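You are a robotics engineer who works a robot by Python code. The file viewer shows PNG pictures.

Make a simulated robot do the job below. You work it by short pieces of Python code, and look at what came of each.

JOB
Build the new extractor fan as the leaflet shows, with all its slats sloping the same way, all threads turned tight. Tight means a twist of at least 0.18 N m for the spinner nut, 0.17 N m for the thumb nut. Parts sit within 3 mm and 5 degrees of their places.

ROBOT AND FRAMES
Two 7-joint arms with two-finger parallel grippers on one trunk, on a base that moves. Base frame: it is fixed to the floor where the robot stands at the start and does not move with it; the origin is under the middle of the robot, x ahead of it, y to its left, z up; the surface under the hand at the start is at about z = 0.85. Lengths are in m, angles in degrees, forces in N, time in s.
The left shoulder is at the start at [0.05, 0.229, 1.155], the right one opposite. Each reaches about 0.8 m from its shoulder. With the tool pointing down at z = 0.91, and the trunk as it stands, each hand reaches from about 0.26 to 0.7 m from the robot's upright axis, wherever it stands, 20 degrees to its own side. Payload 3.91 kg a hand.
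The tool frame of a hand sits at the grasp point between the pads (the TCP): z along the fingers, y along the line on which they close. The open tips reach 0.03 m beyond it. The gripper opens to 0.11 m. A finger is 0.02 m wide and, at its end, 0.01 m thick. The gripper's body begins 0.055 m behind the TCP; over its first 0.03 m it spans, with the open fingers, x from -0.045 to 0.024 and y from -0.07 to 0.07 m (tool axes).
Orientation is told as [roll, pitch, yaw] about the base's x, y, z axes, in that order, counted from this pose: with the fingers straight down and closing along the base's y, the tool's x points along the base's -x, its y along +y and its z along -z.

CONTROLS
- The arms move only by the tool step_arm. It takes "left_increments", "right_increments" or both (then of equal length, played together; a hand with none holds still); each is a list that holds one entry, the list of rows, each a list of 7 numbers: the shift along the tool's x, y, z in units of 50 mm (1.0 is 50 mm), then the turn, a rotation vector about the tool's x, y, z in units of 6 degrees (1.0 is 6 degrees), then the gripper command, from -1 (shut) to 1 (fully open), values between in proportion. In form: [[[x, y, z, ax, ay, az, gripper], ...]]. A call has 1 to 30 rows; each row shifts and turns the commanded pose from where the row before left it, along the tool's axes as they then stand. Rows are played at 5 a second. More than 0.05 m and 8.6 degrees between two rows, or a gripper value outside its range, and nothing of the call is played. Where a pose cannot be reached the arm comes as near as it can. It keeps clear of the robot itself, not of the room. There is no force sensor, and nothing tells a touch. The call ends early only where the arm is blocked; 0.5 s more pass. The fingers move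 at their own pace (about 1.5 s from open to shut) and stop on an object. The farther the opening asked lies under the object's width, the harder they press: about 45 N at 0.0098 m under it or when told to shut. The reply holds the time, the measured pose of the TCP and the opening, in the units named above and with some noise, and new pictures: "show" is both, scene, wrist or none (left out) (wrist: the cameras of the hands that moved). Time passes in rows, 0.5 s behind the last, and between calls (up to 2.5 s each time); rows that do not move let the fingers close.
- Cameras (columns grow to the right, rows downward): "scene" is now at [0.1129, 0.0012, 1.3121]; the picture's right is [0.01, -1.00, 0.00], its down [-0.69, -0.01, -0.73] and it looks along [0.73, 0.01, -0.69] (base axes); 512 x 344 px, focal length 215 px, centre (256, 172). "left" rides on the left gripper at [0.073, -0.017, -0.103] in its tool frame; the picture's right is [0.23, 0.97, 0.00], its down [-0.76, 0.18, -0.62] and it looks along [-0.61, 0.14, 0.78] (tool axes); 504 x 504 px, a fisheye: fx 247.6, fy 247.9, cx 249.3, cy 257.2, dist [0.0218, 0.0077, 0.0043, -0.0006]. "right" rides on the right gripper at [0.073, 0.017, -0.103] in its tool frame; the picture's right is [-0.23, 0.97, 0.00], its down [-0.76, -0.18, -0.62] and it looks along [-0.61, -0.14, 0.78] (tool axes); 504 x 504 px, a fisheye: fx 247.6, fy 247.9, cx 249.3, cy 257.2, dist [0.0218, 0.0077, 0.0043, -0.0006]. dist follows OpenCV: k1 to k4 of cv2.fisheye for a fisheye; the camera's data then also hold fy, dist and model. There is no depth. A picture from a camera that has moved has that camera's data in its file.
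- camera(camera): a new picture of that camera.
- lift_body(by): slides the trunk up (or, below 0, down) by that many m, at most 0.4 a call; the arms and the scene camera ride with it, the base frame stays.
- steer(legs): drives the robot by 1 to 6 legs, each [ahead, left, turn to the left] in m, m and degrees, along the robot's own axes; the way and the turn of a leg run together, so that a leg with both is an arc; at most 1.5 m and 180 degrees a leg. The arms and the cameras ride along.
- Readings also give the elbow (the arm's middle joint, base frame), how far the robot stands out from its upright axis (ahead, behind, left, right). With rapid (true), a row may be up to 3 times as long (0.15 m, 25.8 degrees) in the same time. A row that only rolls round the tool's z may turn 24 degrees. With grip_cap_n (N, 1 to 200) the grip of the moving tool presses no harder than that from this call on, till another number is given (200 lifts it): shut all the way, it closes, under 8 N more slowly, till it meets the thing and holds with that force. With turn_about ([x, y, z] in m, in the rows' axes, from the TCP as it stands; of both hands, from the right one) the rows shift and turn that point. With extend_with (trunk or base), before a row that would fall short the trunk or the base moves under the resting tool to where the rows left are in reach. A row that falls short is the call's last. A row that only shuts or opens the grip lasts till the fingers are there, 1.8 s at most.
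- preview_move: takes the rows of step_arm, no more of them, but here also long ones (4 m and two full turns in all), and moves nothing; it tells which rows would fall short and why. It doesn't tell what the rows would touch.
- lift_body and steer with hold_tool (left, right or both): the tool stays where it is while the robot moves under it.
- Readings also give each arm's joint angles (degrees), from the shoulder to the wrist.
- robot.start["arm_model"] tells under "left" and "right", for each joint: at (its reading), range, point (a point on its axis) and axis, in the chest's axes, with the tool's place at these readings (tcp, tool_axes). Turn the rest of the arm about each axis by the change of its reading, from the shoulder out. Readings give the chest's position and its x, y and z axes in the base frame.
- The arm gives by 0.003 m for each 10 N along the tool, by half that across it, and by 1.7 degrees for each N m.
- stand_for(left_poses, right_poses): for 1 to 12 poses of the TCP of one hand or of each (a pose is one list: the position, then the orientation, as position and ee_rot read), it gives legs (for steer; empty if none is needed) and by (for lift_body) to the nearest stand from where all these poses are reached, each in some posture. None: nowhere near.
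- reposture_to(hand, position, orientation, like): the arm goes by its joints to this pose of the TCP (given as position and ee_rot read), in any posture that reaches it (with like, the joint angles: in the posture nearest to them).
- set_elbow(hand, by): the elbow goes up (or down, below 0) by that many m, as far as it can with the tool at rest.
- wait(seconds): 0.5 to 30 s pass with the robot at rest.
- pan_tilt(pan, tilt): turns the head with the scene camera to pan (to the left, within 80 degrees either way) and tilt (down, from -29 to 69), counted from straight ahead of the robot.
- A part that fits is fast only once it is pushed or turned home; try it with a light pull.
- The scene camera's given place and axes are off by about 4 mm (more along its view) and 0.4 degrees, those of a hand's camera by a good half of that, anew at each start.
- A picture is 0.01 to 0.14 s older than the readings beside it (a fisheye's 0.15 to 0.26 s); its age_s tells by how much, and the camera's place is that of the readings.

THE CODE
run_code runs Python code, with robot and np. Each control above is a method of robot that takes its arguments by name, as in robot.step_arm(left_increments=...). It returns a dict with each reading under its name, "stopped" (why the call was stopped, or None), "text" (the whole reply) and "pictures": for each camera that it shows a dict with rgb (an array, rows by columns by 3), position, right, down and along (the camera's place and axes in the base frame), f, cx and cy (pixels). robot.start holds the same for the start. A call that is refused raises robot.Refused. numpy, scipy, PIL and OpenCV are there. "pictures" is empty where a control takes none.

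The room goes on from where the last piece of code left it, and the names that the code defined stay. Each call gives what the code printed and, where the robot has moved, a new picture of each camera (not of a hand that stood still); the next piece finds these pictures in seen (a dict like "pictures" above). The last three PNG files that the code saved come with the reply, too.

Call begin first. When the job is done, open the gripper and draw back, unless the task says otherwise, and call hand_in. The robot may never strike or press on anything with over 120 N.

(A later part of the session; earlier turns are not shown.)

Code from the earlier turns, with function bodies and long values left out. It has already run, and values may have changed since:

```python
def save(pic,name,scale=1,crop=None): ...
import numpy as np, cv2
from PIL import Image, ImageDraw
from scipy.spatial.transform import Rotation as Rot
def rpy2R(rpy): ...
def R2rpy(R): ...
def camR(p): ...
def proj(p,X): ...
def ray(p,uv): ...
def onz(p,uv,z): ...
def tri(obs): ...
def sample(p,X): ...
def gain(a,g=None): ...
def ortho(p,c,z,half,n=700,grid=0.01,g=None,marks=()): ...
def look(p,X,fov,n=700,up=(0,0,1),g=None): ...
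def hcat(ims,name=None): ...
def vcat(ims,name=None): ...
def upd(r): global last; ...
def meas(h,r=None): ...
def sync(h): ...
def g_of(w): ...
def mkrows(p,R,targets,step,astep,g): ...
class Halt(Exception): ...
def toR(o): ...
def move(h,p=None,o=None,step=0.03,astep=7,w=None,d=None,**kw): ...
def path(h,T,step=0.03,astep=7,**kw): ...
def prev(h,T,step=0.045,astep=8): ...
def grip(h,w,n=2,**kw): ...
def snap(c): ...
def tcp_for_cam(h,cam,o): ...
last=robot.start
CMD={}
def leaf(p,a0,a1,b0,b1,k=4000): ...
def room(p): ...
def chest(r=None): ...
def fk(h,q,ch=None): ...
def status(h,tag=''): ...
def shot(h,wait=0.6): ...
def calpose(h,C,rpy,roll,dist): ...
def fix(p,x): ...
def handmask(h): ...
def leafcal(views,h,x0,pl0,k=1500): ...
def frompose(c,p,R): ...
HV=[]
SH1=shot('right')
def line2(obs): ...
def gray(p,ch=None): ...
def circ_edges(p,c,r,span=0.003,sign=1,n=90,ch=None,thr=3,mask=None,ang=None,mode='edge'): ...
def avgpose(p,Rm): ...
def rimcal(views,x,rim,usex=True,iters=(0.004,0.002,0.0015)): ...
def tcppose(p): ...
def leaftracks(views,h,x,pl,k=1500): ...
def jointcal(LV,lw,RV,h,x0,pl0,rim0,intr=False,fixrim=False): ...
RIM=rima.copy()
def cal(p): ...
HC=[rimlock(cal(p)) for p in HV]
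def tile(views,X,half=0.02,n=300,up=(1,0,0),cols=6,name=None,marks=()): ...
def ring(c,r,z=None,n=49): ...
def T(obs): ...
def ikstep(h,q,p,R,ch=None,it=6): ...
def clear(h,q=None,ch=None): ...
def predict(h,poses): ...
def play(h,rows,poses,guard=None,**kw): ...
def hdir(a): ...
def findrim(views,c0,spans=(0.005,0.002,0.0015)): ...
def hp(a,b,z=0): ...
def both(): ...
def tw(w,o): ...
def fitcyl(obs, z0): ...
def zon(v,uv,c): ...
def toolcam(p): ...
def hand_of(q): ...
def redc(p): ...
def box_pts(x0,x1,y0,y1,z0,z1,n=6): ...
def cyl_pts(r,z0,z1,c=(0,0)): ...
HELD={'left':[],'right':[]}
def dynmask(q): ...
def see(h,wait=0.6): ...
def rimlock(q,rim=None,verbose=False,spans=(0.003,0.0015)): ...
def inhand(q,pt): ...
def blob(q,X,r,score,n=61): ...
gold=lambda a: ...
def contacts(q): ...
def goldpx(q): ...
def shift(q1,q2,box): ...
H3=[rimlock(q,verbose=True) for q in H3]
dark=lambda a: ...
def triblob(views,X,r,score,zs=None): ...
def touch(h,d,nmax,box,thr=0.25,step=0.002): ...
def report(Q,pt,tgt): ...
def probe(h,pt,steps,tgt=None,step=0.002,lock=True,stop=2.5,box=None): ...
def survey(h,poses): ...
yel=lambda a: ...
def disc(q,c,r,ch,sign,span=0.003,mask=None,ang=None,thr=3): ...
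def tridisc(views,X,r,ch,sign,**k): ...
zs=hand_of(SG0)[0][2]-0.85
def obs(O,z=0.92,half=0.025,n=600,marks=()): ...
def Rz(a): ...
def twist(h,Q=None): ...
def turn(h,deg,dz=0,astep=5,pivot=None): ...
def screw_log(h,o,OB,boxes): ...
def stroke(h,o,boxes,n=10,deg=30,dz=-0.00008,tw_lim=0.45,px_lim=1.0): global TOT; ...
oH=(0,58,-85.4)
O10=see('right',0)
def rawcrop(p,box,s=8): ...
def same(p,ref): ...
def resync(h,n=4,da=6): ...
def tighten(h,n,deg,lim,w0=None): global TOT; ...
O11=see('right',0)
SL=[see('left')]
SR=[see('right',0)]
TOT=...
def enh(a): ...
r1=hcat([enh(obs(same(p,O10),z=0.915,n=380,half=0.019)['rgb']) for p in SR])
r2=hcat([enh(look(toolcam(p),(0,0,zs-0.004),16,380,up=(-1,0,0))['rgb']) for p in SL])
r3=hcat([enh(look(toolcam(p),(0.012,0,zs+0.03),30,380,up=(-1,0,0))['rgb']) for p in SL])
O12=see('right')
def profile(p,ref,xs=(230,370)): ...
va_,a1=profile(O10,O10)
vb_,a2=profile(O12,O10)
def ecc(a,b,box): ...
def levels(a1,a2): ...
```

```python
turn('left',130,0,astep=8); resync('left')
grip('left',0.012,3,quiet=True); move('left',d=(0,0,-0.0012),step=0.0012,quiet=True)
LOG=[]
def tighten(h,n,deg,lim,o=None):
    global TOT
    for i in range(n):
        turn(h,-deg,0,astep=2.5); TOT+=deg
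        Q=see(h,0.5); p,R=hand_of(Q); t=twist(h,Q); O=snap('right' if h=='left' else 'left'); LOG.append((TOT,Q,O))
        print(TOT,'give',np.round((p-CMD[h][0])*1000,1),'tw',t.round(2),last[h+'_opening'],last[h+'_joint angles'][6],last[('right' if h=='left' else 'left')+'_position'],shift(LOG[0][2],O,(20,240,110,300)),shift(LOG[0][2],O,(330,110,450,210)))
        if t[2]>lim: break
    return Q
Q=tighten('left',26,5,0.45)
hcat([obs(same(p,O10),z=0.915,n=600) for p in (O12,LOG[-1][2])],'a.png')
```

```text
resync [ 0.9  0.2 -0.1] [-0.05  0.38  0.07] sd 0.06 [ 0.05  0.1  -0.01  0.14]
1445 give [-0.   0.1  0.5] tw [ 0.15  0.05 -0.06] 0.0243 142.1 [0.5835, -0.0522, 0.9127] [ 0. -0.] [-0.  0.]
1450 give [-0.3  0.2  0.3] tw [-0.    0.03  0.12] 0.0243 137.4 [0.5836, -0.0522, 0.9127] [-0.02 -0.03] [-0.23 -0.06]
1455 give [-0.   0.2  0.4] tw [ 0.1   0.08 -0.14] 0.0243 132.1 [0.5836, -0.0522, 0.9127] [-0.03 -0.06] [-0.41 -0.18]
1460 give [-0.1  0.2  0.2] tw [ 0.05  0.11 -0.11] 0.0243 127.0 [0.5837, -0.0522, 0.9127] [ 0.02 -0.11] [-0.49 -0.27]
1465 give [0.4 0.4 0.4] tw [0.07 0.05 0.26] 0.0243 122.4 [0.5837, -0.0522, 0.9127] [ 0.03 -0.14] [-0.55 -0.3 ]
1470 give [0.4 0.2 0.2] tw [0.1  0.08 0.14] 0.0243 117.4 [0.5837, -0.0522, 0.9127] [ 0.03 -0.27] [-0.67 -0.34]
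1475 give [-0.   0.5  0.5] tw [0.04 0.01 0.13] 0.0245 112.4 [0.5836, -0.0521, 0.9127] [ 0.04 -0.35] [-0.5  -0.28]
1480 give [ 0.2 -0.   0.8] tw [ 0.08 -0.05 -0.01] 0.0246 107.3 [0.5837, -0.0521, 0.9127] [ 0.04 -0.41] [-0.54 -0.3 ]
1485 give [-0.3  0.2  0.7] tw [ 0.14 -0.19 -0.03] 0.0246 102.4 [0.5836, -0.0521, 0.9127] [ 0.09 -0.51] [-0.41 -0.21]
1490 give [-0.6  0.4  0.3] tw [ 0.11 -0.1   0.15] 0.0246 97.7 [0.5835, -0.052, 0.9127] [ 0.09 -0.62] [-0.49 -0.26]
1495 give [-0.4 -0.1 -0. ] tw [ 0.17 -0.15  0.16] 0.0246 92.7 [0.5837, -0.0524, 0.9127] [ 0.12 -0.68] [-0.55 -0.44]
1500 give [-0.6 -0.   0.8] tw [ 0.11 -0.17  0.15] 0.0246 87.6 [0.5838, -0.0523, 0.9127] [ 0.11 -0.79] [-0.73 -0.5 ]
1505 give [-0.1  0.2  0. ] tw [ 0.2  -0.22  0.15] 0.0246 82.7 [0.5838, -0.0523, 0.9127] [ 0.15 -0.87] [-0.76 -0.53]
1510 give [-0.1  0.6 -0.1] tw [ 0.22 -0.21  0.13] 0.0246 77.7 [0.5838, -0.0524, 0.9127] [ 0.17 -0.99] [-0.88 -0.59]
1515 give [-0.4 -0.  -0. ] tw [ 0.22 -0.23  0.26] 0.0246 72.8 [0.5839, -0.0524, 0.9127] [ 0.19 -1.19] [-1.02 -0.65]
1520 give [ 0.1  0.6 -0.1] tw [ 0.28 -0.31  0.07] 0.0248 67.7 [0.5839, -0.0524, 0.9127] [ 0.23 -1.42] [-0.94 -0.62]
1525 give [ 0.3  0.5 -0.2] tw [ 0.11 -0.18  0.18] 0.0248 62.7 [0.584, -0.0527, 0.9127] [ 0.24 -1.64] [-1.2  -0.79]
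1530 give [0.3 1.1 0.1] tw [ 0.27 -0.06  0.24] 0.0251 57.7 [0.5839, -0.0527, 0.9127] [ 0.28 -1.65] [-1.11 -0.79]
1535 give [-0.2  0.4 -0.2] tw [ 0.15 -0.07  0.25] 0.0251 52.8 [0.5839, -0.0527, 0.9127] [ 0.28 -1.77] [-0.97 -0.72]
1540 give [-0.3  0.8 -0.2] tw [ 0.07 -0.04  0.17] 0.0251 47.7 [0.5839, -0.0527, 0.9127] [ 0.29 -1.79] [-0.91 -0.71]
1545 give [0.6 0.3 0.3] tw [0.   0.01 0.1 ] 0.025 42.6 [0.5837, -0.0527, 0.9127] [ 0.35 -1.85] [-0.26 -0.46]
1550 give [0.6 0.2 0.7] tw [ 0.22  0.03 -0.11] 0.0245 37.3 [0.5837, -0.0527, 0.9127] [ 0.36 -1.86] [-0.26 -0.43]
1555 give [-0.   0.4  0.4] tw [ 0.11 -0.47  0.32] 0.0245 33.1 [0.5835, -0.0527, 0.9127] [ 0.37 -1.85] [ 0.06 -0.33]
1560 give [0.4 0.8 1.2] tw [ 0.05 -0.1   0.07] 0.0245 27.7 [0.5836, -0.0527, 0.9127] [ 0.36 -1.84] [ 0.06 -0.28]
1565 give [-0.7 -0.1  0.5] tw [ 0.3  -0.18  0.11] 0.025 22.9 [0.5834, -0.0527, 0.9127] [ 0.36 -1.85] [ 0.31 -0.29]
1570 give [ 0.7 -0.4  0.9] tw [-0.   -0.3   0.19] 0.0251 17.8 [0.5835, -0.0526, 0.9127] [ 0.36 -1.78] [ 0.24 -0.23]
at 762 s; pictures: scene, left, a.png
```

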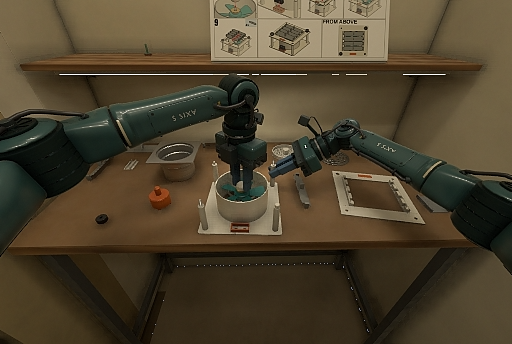

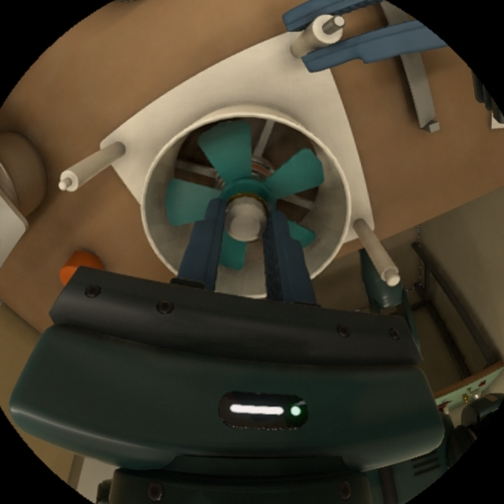

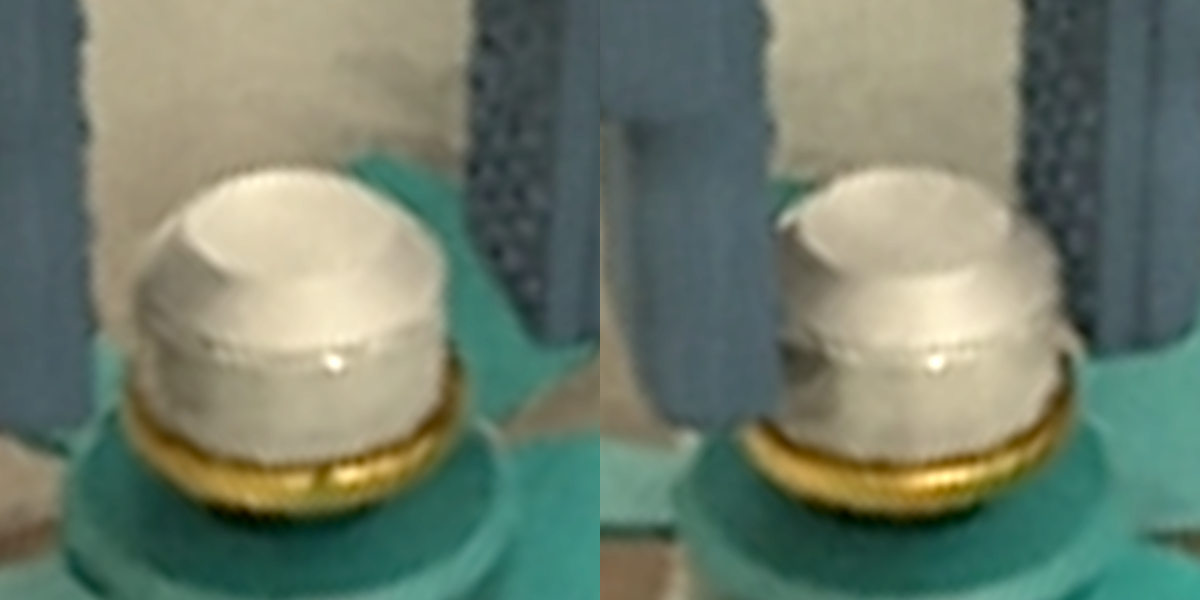

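```python
from scipy.optimize import least_squares
def relrot(qa,qb,z=0.853):
    """yaw of the camera between two pictures, from bench features (degrees, + = anticlockwise from above)"""
    ga=cv2.GaussianBlur(gray(qa),(0,0),1).astype(np.uint8); gb=cv2.GaussianBlur(gray(qb),(0,0),1).astype(np.uint8)
    m=dynmask(qa)&dynmask(qb); cv2.circle(m,(247,205),75,0,-1); m=cv2.erode(m,np.ones((17,17),np.uint8))
    P=cv2.goodFeaturesToTrack(ga,120,0.02,8,mask=m); P2,st,_=cv2.calcOpticalFlowPyrLK(ga,gb,P,None,winSize=(17,17),maxLevel=3)
    P=P[st[:,0]>0,0]; P2=P2[st[:,0]>0,0]; X=onz(qa,P,z); ok=(X[:,0]>0.38)&(np.linalg.norm(X-qa['position'],axis=1)<0.4); X=X[ok]; P2=P2[ok]
    def res(v):
        q=dict(qa); R=Rot.from_rotvec(v[3:]).as_matrix(); q['position']=qa['position']+v[:3]; q['right'],q['down'],q['along']=(R@camR(qa)).T
        return np.r_[(proj(q,X)-P2).ravel(),v[3:5]*100]
    s=least_squares(res,np.zeros(6),loss='soft_l1',f_scale=0.2,x_scale=1e-3); return round(np.degrees(s.x[5]),2)
Qa=see('left'); grip('left',0.036,2,quiet=True); Qb=see('left'); print('spring-back on opening',relrot(Qa,Qb),last['left_joint angles'][6])
print([relrot(LOG[i][1],LOG[i+1][1]) for i in range(len(LOG)-1)])
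```

```text
spring-back on opening -0.08 17.8
[np.float64(-4.61), np.float64(-5.33), np.float64(-5.13), np.float64(-4.33), np.float64(-5.17), np.float64(-5.11), np.float64(-4.94), np.float64(-5.02), np.float64(-4.65), np.float64(-5.03), np.float64(-4.73), np.float64(-4.91), np.float64(-4.52), np.float64(-4.58), np.float64(-4.96), np.float64(-4.63), np.float64(-4.79), np.float64(-5.01), np.float64(-4.98), np.float64(-5.32), np.float64(-5.16), np.float64(-4.72), np.float64(-5.31), np.float64(-4.93), np.float64(-5.05)]
at 764 s; pictures: scene, left
```

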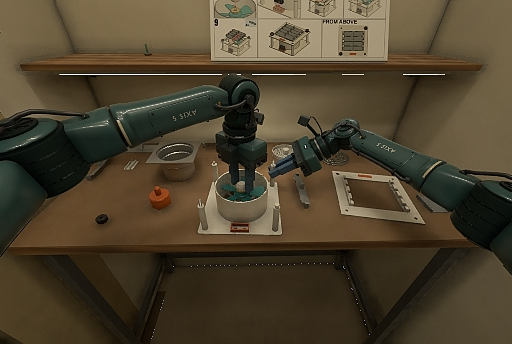

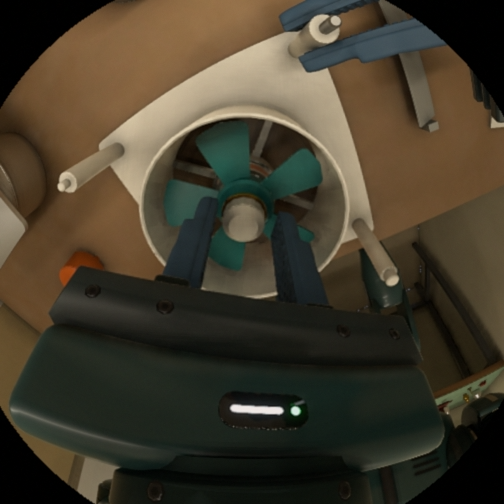

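```python
turn('left',10,0)
grip('left',0.0,3,grip_cap_n=200); n0=len(LOG)
Q=tighten('left',15,4,0.9)
def strip(L,ref,name,cols=8,n=235):
    ims=[]
    for t,q,o in L:
        im=enh(obs(same(o,ref),z=0.913,n=n,half=0.02)['rgb']); ImageDraw.Draw(im).text((2,2),str(t),fill='red'); ims.append(im)
    vcat([hcat(ims[i:i+cols]) for i in range(0,len(ims),cols)],name)
def blades(q):
    """impeller angle (mod 72) about the housing centre"""
    a=np.radians(np.arange(0,360,1.0)); out=[]
    for r in (0.035,0.045):
        P=np.stack([RIM[0]+r*np.cos(a),RIM[1]+r*np.sin(a),0*a+0.893],-1)[None]; c=sample(q,P)[0].astype(float)
        uv=proj(q,P)[0].astype(int); ok=dynmask(q)[np.clip(uv[:,1],0,503),np.clip(uv[:,0],0,503)]>0
        g=((c[:,1]-c[:,0])>15)*1.0; out.append(((g-g[ok].mean())*ok*np.exp(5j*a)).sum())
    return round(np.degrees(np.angle(sum(out)))/5,1)
print([(t,blades(q)) for t,q,o in LOG])
strip(LOG[10:],O10,'a.png')
```

```text
left t=766 pos [0.4976 0.0393 0.9418] rpy [ -0.5   0.1 154.3] open 0.0243 err [ 0.2  0.  -0.1] [ 0.2 -0.3  0. ] J [96, 12, -87, 70, -87, 96, 28] elb [0.3  0.27 1.1 ] clr wall,shelf (0.204, 0.103) 
1574 give [ 0.2  0.3 -0.4] tw [ 0.18 -0.34  0.23] 0.0242 24.1 [0.5834, -0.0524, 0.9127] [ 0.31 -1.47] [ 0.29 -0.17]
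1578 give [ 0.2  0.3 -0.5] tw [ 0.18 -0.4   0.16] 0.0242 20.0 [0.5835, -0.0524, 0.9127] [ 0.3  -1.45] [-0.25 -0.55]
1582 give [-0.5 -0.4 -0.4] tw [ 0.18 -0.43  0.31] 0.0242 16.2 [0.5834, -0.0522, 0.9127] [ 0.29 -1.44] [ 0.33 -0.06]
1586 give [ 0.8  0.3 -0.4] tw [ 0.22 -0.32  0.29] 0.0242 12.0 [0.5837, -0.0528, 0.9127] [ 0.3  -1.45] [-0.47 -0.72]
1590 give [ 0.8 -0.4 -0.3] tw [ 0.18 -0.37  0.27] 0.0242 8.1 [0.5834, -0.0523, 0.9127] [ 0.3  -1.52] [ 0.22 -0.14]
1594 give [ 0.6  0.3 -0.1] tw [ 0.17 -0.42  0.34] 0.0242 4.1 [0.5837, -0.0526, 0.9127] [ 0.3  -1.58] [-0.34 -0.59]
1598 give [ 0.2 -0.  -0. ] tw [ 0.13 -0.44  0.06] 0.0241 -0.1 [0.5837, -0.0526, 0.9127] [ 0.32 -1.62] [-0.29 -0.52]
1602 give [ 0.1  0.3 -0.2] tw [-0.   -0.27  0.19] 0.0241 -3.9 [0.5834, -0.0525, 0.9127] [ 0.35 -1.7 ] [ 0.29 -0.27]
1606 give [0.2 0.1 0.2] tw [ 0.09 -0.3   0.23] 0.0241 -7.9 [0.5835, -0.0524, 0.9127] [ 0.33 -1.69] [-0.1  -0.41]
1610 give [ 0.7  0.5 -0.1] tw [-0.04 -0.36  0.39] 0.0241 -11.8 [0.5834, -0.0522, 0.9127] [ 0.33 -1.72] [ 0.31 -0.09]
1614 give [-0.   0.8 -0.2] tw [ 0.02 -0.31  0.21] 0.0241 -16.0 [0.5834, -0.0523, 0.9127] [ 0.32 -1.75] [ 0.11 -0.29]
1618 give [0.5 0.2 0.5] tw [ 0.04 -0.33 -0.03] 0.0241 -20.0 [0.5834, -0.0526, 0.9127] [ 0.35 -1.8 ] [ 0.41 -0.23]
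1622 give [-0.5 -0.1 -0. ] tw [ 0.07 -0.37  0.18] 0.0241 -23.9 [0.5835, -0.0526, 0.9127] [ 0.34 -1.72] [-0.35 -0.76]
1626 give [-0.7  0.5 -0.3] tw [-0.   -0.32  0.33] 0.0241 -27.8 [0.5833, -0.0523, 0.9127] [ 0.34 -1.72] [ 0.36 -0.22]
1630 give [-0.9  0.2  0.1] tw [ 0.09 -0.31  0.29] 0.0241 -31.8 [0.5835, -0.0527, 0.9127] [ 0.33 -1.76] [ 0.03 -0.53]
[(1445, np.float64(30.7)), (1450, np.float64(29.2)), (1455, np.float64(28.2)), (1460, np.float64(26.7)), (1465, np.float64(24.7)), (1470, np.float64(23.1)), (1475, np.float64(22.2)), (1480, np.float64(20.0)), (1485, np.float64(18.6)), (1490, np.float64(16.9)), (1495, np.float64(14.6)), (1500, np.float64(12.9)), (1505, np.float64(10.9)), (1510, np.float64(9.2)), (1515, np.float64(7.1)), (1520, np.float64(5.4)), (1525, np.float64(3.7)), (1530, np.float64(2.8)), (1535, np.float64(1.1)), (1540, np.float64(-0.3)), (1545, np.float64(-1.6)), (1550, np.float64(-2.3)), (1555, np.float64(-2.5)), (1560, np.float64(-3.3)), (1565, np.float64(-6.0)), (1570, np.float64(-7.5)), (1574, np.float64(-9.2)), (1578, np.float64(-11.3)), (1582, np.float64(-13.9)), (1586, np.float64(-15.2)), (1590, np.float64(-17.9)), (1594, np.float64(-20.0)), (1598, np.float64(-23.0)), (1602, np.float64(-25.2)), (1606, np.float64(-27.4)), (1610, np.float64(-28.9)), (1614, np.float64(-31.6)), (1618, np.float64(-34.1)), (1622, np.float64(34.8)), (1626, np.float64(32.8)), (1630, np.float64(29.6))]
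at 783 s; pictures: scene, left, a.png
```

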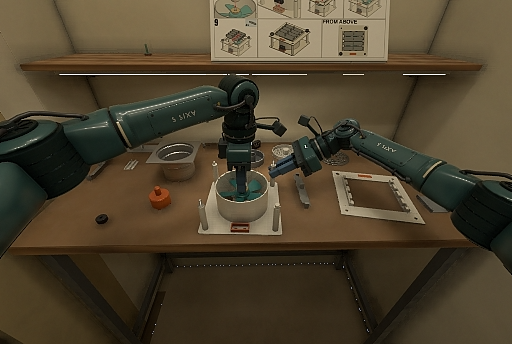

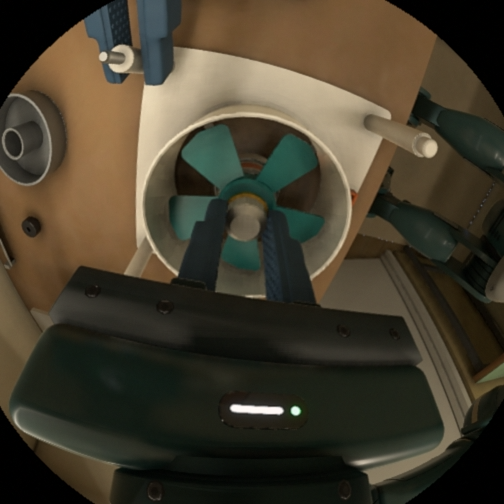

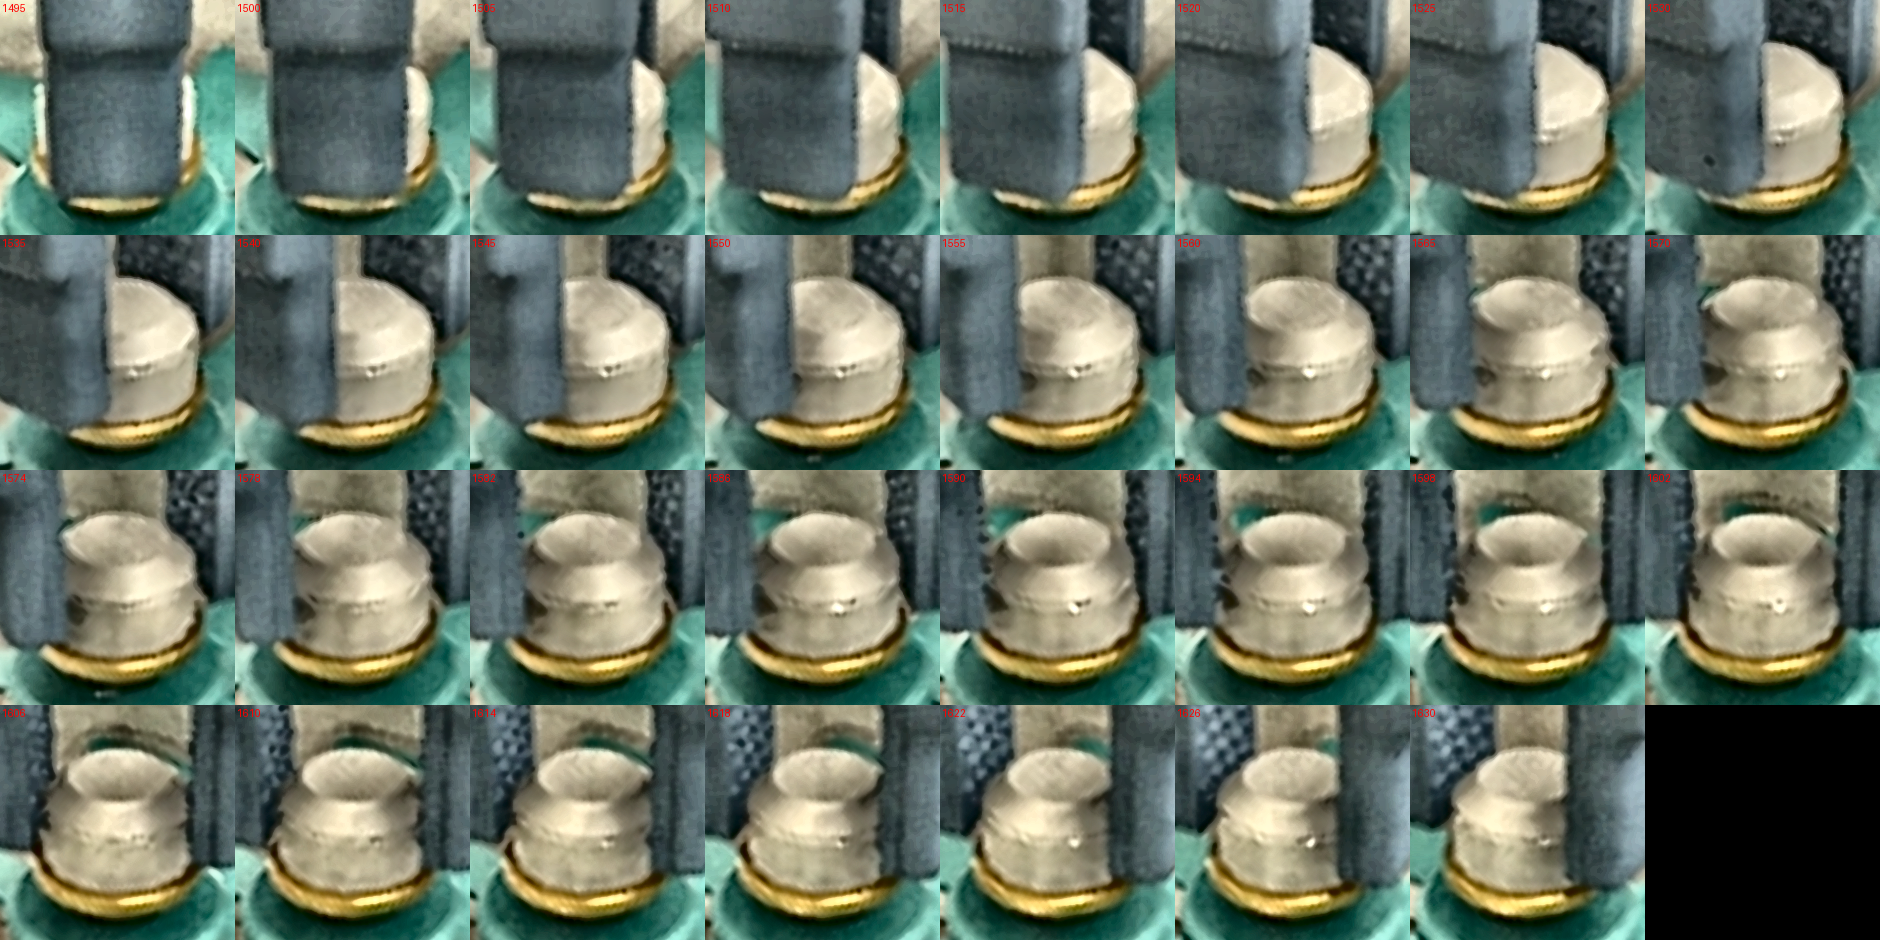

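```python
def tighten2(h,n,deg,lim,astep=7.5):
    global TOT
    for i in range(n):
        turn(h,-deg,0,astep=astep); TOT+=deg; t0=twist(h); j0=last[h+'_joint angles'][6]; w0=last[h+'_opening']
        Q=see(h,1.0); p,R=hand_of(Q); t=twist(h,Q); O=snap('right' if h=='left' else 'left'); LOG.append((TOT,Q,O))
        print(TOT,'give',np.round((p-CMD[h][0])*1000,1),'tw0',t0.round(2),j0,w0,'tw',t.round(2),last[h+'_joint angles'][6],last[h+'_opening'],'blades',blades(Q),shift(LOG[0][2],O,(20,240,110,300)))
        if max(t[2],t0[2])>lim: break
    return Q
Q=tighten2('left',7,15,0.8)
grip('left',0.036,2,quiet=True); turn('left',17.6-last['left_joint angles'][6],0,astep=8); O13=see('right')
vb_,a3=profile(O13,O10); levels(a2,a3); levels(a1,a3); hcat([profile(O12,O10)[0],vb_],'a.png')
```

```text
1645 give [-1.1  0.3 -0.2] tw0 [ 0.01 -0.53  0.93] -46.2 0.0242 tw [ 0.15 -0.42 -0.01] -47.0 0.0242 blades 25.6 [ 0.35 -1.87]
nut top [12.6 -1.3] nut bottom/washer [ 9.3 -0.7] washer low/hub [ 4.4 -0.8]
nut top [19.4  3.9] nut bottom/washer [12.7  1.7] washer low/hub [9.7 0.2]
at 788 s; pictures: scene, left, a.png
```

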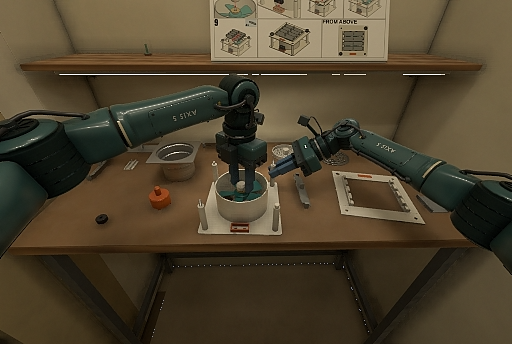

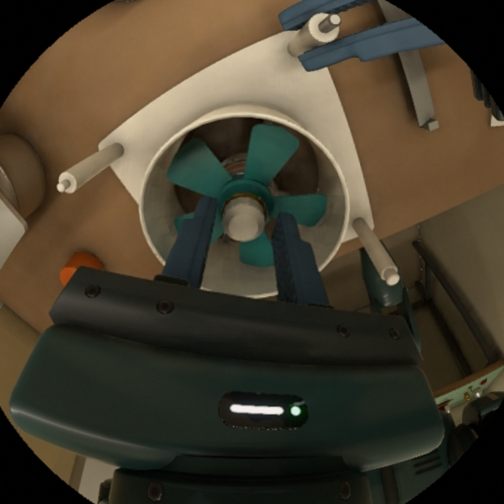

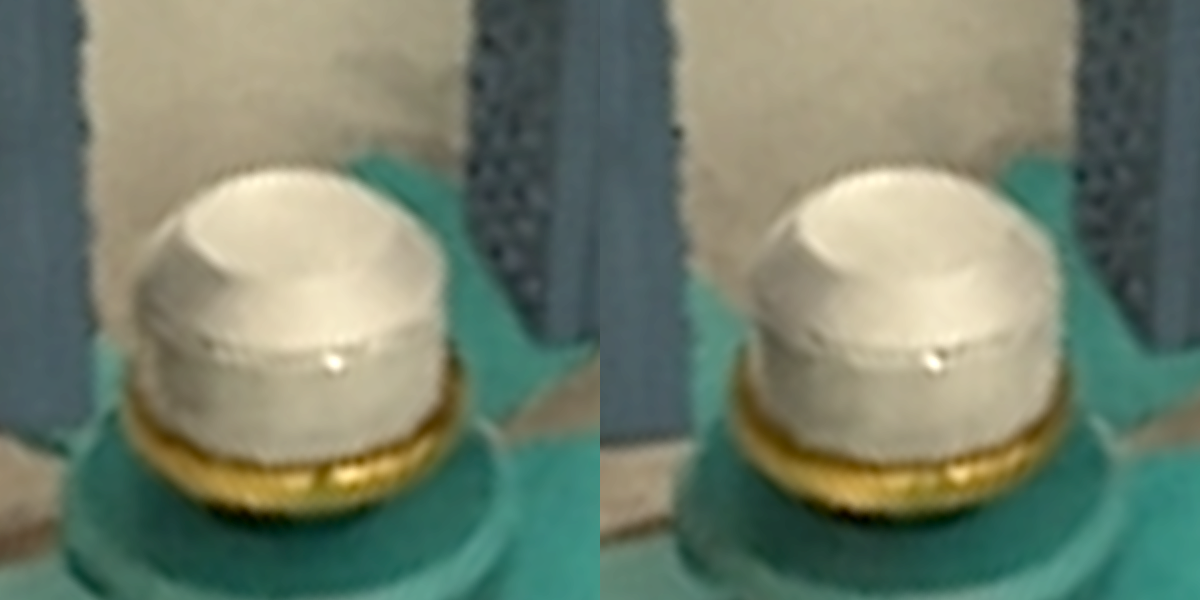

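```python
turn('left',90,0,astep=8); t=[]
for i in range(2):
    turn('left',-15,0,astep=7.5); t.append(twist('left')[2].round(2)); upd(robot.wait(seconds=1)); t.append(twist('left')[2].round(2))
print('free-air lag after the same step',t)
grip('left',0.0,3,grip_cap_n=32); n1=len(LOG)
Q=tighten2('left',12,5,2.0,astep=2.5)
ims=[]
for t_,q,o in LOG[n1:]:
    im=enh(look(toolcam(q),(0,0,zs-0.004),16,310,up=(-1,0,0))['rgb']); ImageDraw.Draw(im).text((2,2),str(t_),fill='red'); ims.append(im)
vcat([hcat(ims[:6]),hcat(ims[6:])],'b.png'); strip(LOG[n1:],O10,'a.png',6,310)
```

```text
free-air lag after the same step [np.float64(-0.17), np.float64(-0.07), np.float64(-0.27), np.float64(-0.17)]
 left t=796 pos [0.4976 0.0389 0.9425] rpy [   0.2    0.1 -156.1] open 0.0246 err [ 0.2 -0.4  0.6] [-0.3 -0.3 -0.2] J [96, 13, -87, 70, -86, 96, 77] elb [0.3  0.27 1.1 ] clr wall,shelf (0.202, 0.103) 
1650 give [ 0.1  0.8 -0.4] tw0 [-0.07 -0.34  0.63] 73.0 0.0244 tw [-0.19 -0.21  0.18] 72.6 0.0244 blades 24.9 [ 0.27 -1.75]
1655 give [ 0.5  0.8 -0. ] tw0 [-0.02 -0.21  0.93] 68.4 0.0249 tw [-0.07 -0.18  0.21] 67.8 0.0245 blades 22.0 [ 0.31 -1.85]
1660 give [-0.   0.5 -0.6] tw0 [0.12 0.02 0.93] 63.4 0.0248 tw [ 0.12 -0.07  0.09] 62.6 0.0247 blades 19.7 [ 0.29 -2.01]
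1665 give [-0.7  0.3  0. ] tw0 [ 0.05 -0.29  0.33] 58.1 0.0246 tw [ 0.1  -0.24  0.17] 57.9 0.0246 blades 18.0 [ 0.29 -2.06]
1670 give [-0.4  0.1  0.4] tw0 [0.02 0.   0.53] 52.9 0.0249 tw [0.1  0.06 0.18] 52.6 0.025 blades 16.7 [ 0.28 -2.1 ]
1675 give [-0.4  1.1  0.5] tw0 [ 0.09 -0.31  0.33] 47.9 0.025 tw [-0.01 -0.22  0.12] 47.7 0.025 blades 16.3 [ 0.31 -2.13]
1680 give [-0.1  0.8  0.2] tw0 [-0.09 -0.08  0.63] 43.1 0.025 tw [-0.    0.08  0.12] 42.6 0.0249 blades 15.2 [ 0.33 -2.18]
1685 give [0.5 1.1 0.2] tw0 [-0.03 -0.2   0.13] 37.7 0.0247 tw [-0.03 -0.11  0.13] 37.6 0.0247 blades 15.2 [ 0.34 -2.16]
1690 give [0.1 0.1 0.5] tw0 [ 0.02 -0.01  0.73] 33.0 0.0247 tw [-0.05  0.01  0.12] 32.5 0.0243 blades 13.5 [ 0.33 -2.18]
1695 give [-0.1  0.1 -0.1] tw0 [-0.19 -0.46  0.23] 27.8 0.0243 tw [-0.19 -0.3   0.13] 27.8 0.0243 blades 12.4 [ 0.37 -2.19]
1700 give [ 0.1 -0.5 -0.4] tw0 [-0.08 -0.18  0.63] 23.2 0.0247 tw [-0.02 -0.25  0.2 ] 22.7 0.0247 blades 10.2 [ 0.35 -2.15]
1705 give [0.1 0.1 0.1] tw0 [-0.01 -0.23  0.53] 18.2 0.0249 tw [-0.08 -0.29  0.2 ] 17.8 0.0249 blades 9.1 [ 0.37 -2.14]
at 816 s; pictures: scene, left, b.png, a.png
```

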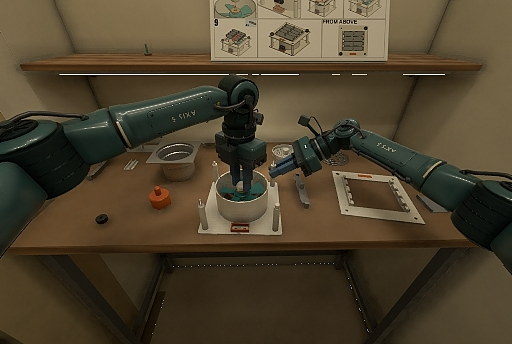

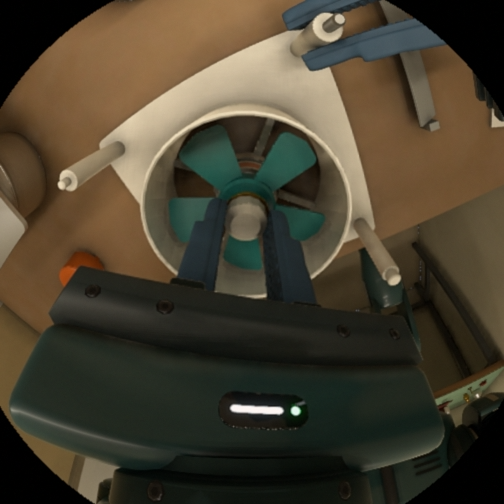

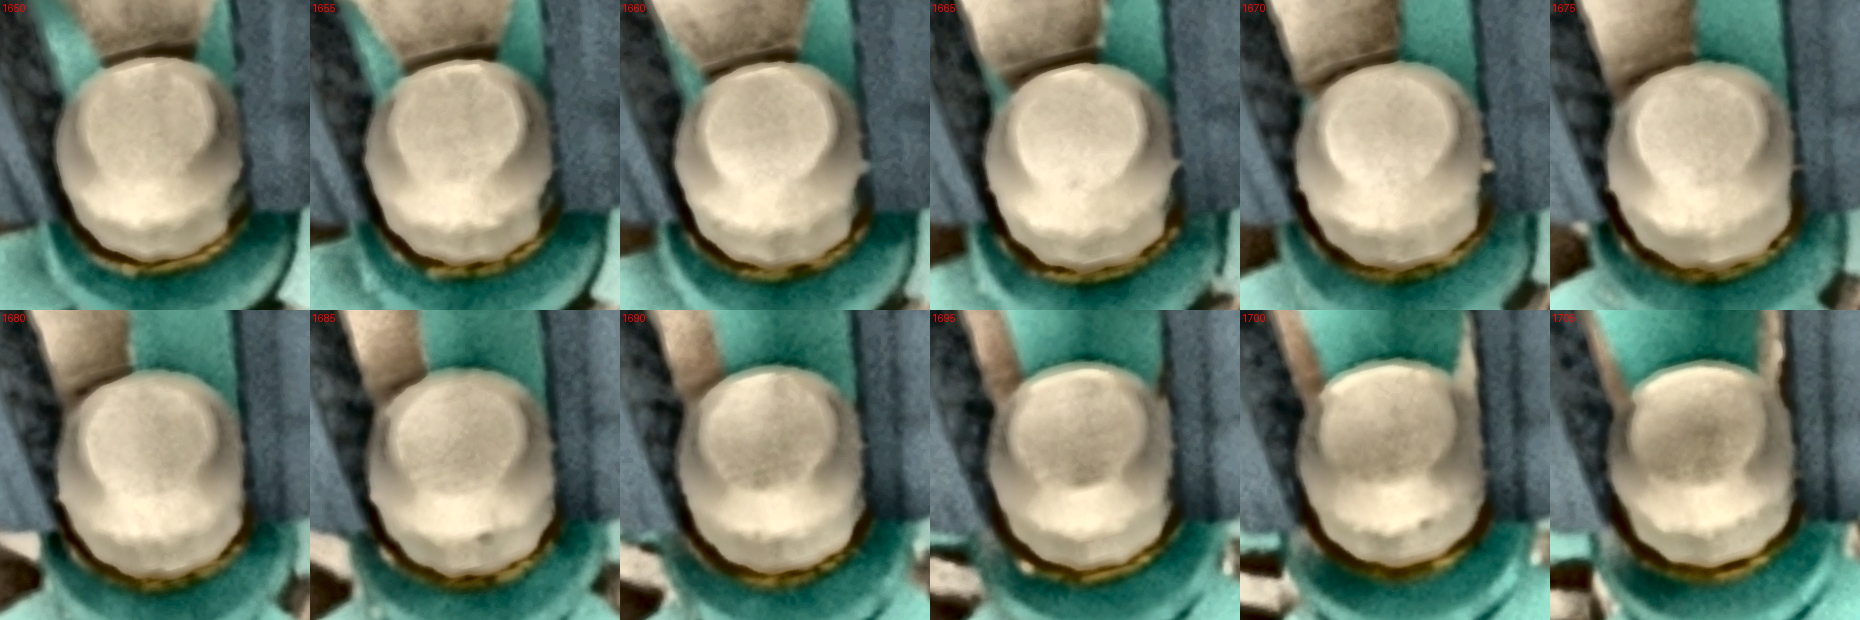

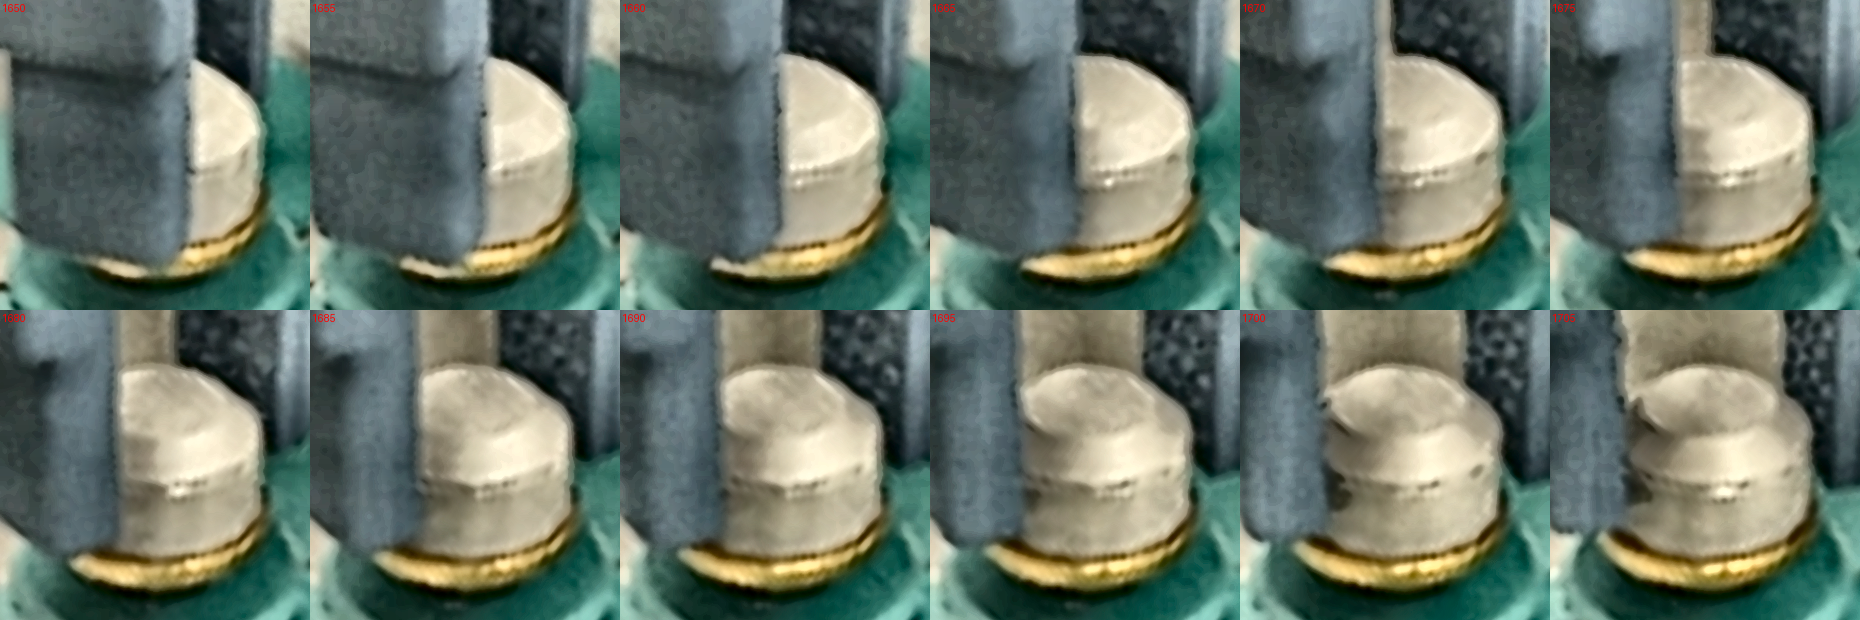

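```python
grip('left',0.04,2,quiet=True); HELD['left']=[]
grip('right',0.04,2,quiet=True)
move('left',d=(0,0,0.06),step=0.015,quiet=True)
move('left',(0.48,0.20,1.04),(0,0,10),step=0.03,astep=8)
move('right',hp(0.08,-0.14,0.95),oH,step=0.012,quiet=True)
C0=see('right')
move('right',(0.53,-0.06,1.0),(0,0,-40),step=0.02,astep=7,quiet=True)
move('right',(0.60,0.0,0.995),(0,-35,0),step=0.02,astep=7,w=0.09); C1=see('right')
vc=tile([C0,C1,cal(SH1)],(0.803,0.023,0.862),0.035,630,up=(0,0,1),name='a.png')
```

```text
left t=823 pos [0.4792 0.2007 1.0393] rpy [-0.4 -0.3  9.7] open 0.0395 err [-0.8  0.7 -0.7] [-0.3 -0.4 -0.3] J [107, 34, -88, 77, -78, 104, -130] elb [0.25 0.37 1.15] clr wall,shelf (0.092, 0.125) 
 right t=830 pos [0.5989 0.     0.9937] rpy [ -0.3 -34.7   0.3] open 0.0906 err [-1.1  0.  -1.3] [-0.2  0.3  0.1] J [109, 6, -105, 67, -100, 71, -112] elb [ 0.33 -0.25  1.16] clr wall,shelf (0.238, 0.111)
at 830 s; pictures: scene, right, left, a.png
```

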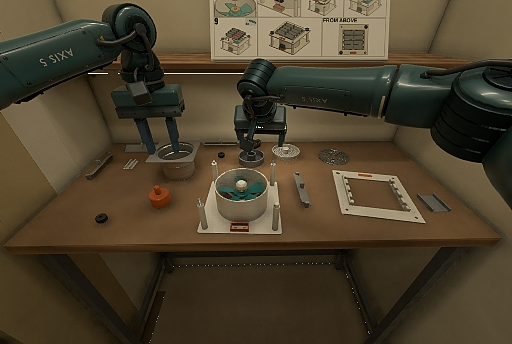

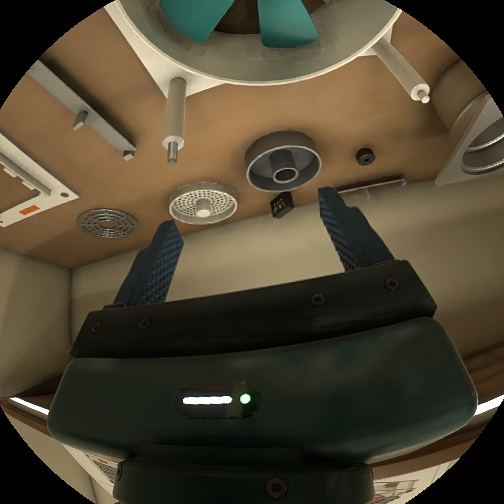

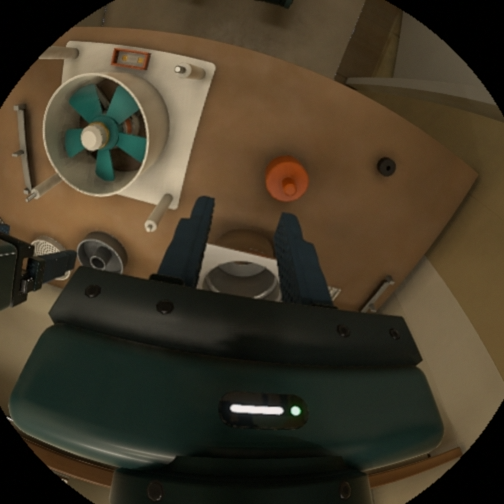

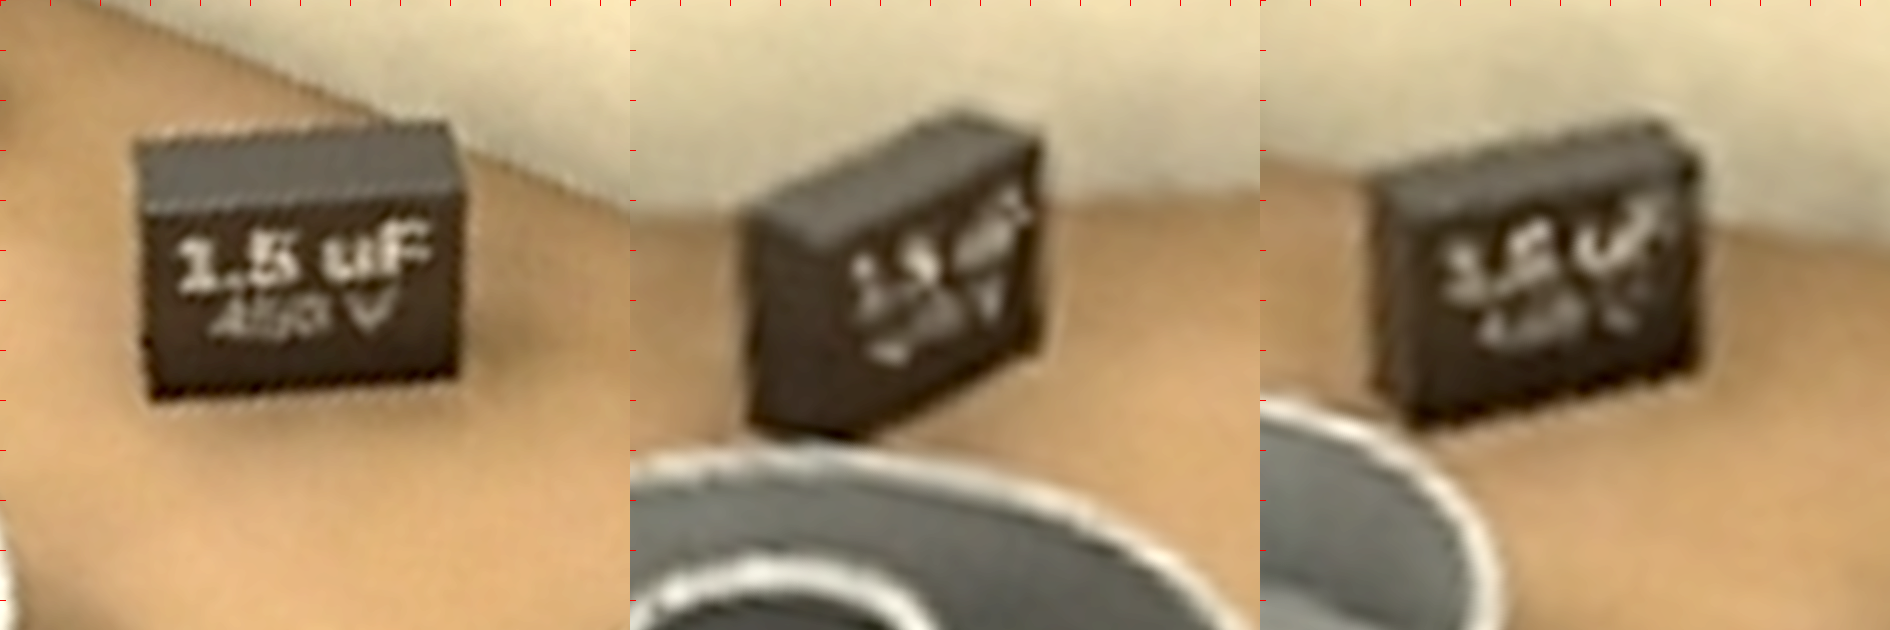

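```python
a,b,c=vc
def boxpt(z,s):   # z: x,y,yaw(of normal, pointing away from the label side),L,T,H ; s=(side along normal, end, up)
    n=hdir(z[2]); l=hdir(z[2]+90); return np.array([z[0],z[1],0.85])+n*s[0]*z[4]/2+l*s[1]*z[3]/2+np.array([0,0,z[5]*s[2]])
cob=[(a,(142,215),(-1,1,1)),(a,(467,189),(-1,-1,1)),(a,(133,145),(1,1,1)),(a,(449,120),(1,-1,1)),(a,(149,404),(-1,1,0)),(a,(463,379),(-1,-1,0)),
 (b,(190,250),(-1,1,1)),(b,(416,138),(-1,-1,1)),(b,(112,208),(1,1,1)),(b,(332,105),(1,-1,1)),(b,(414,352),(-1,-1,0)),(b,(117,425),(1,1,0)),
 (c,(148,222),(-1,1,1)),(c,(444,158),(-1,-1,1)),(c,(107,175),(1,1,1)),(c,(400,117),(1,-1,1)),(c,(150,433),(-1,1,0)),(c,(443,376),(-1,-1,0))]
s=least_squares(lambda z:np.concatenate([proj(v,boxpt(z,k))-uv for v,uv,k in cob]),[0.803,0.023,50,0.036,0.012,0.026],x_scale=[1e-3,1e-3,1,1e-3,1e-3,1e-3]); CZ=s.x; print(CZ,s.fun.std(),room(np.r_[CZ[:2],0]))
print('wall',room(onz(a,[(140,25),(600,208)],0.85)),room(onz(b,[(50,215),(550,195)],0.85)))
hcat([ortho(HV[3] if 0 else HC[3],(0.74,0.0),0.875,0.14,700,0.02),ortho(C1,(0.74,0.0),0.875,0.14,700,0.02)],'a.png')
hcat([ortho(H3[0],hp(-0.0812,0),z,0.03,600,0.005) for z in (0.8535,0.862)]+[ortho(Q,hp(-0.0812,0),0.862,0.03,600,0.005)],'b.png')
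```

```text
[ 0.807   0.0289 47.696   0.0357  0.0123  0.0274] 3.3155045722030674 [ 0.8067 -0.0359  0.    ]
wall [[ 0.8503  0.023   0.85  ]
 [ 0.852  -0.0484  0.85  ]] [[ 0.8523 -0.0115  0.85  ]
 [ 0.8536 -0.0748  0.85  ]]
at 830 s; pictures: a.png, b.png
```

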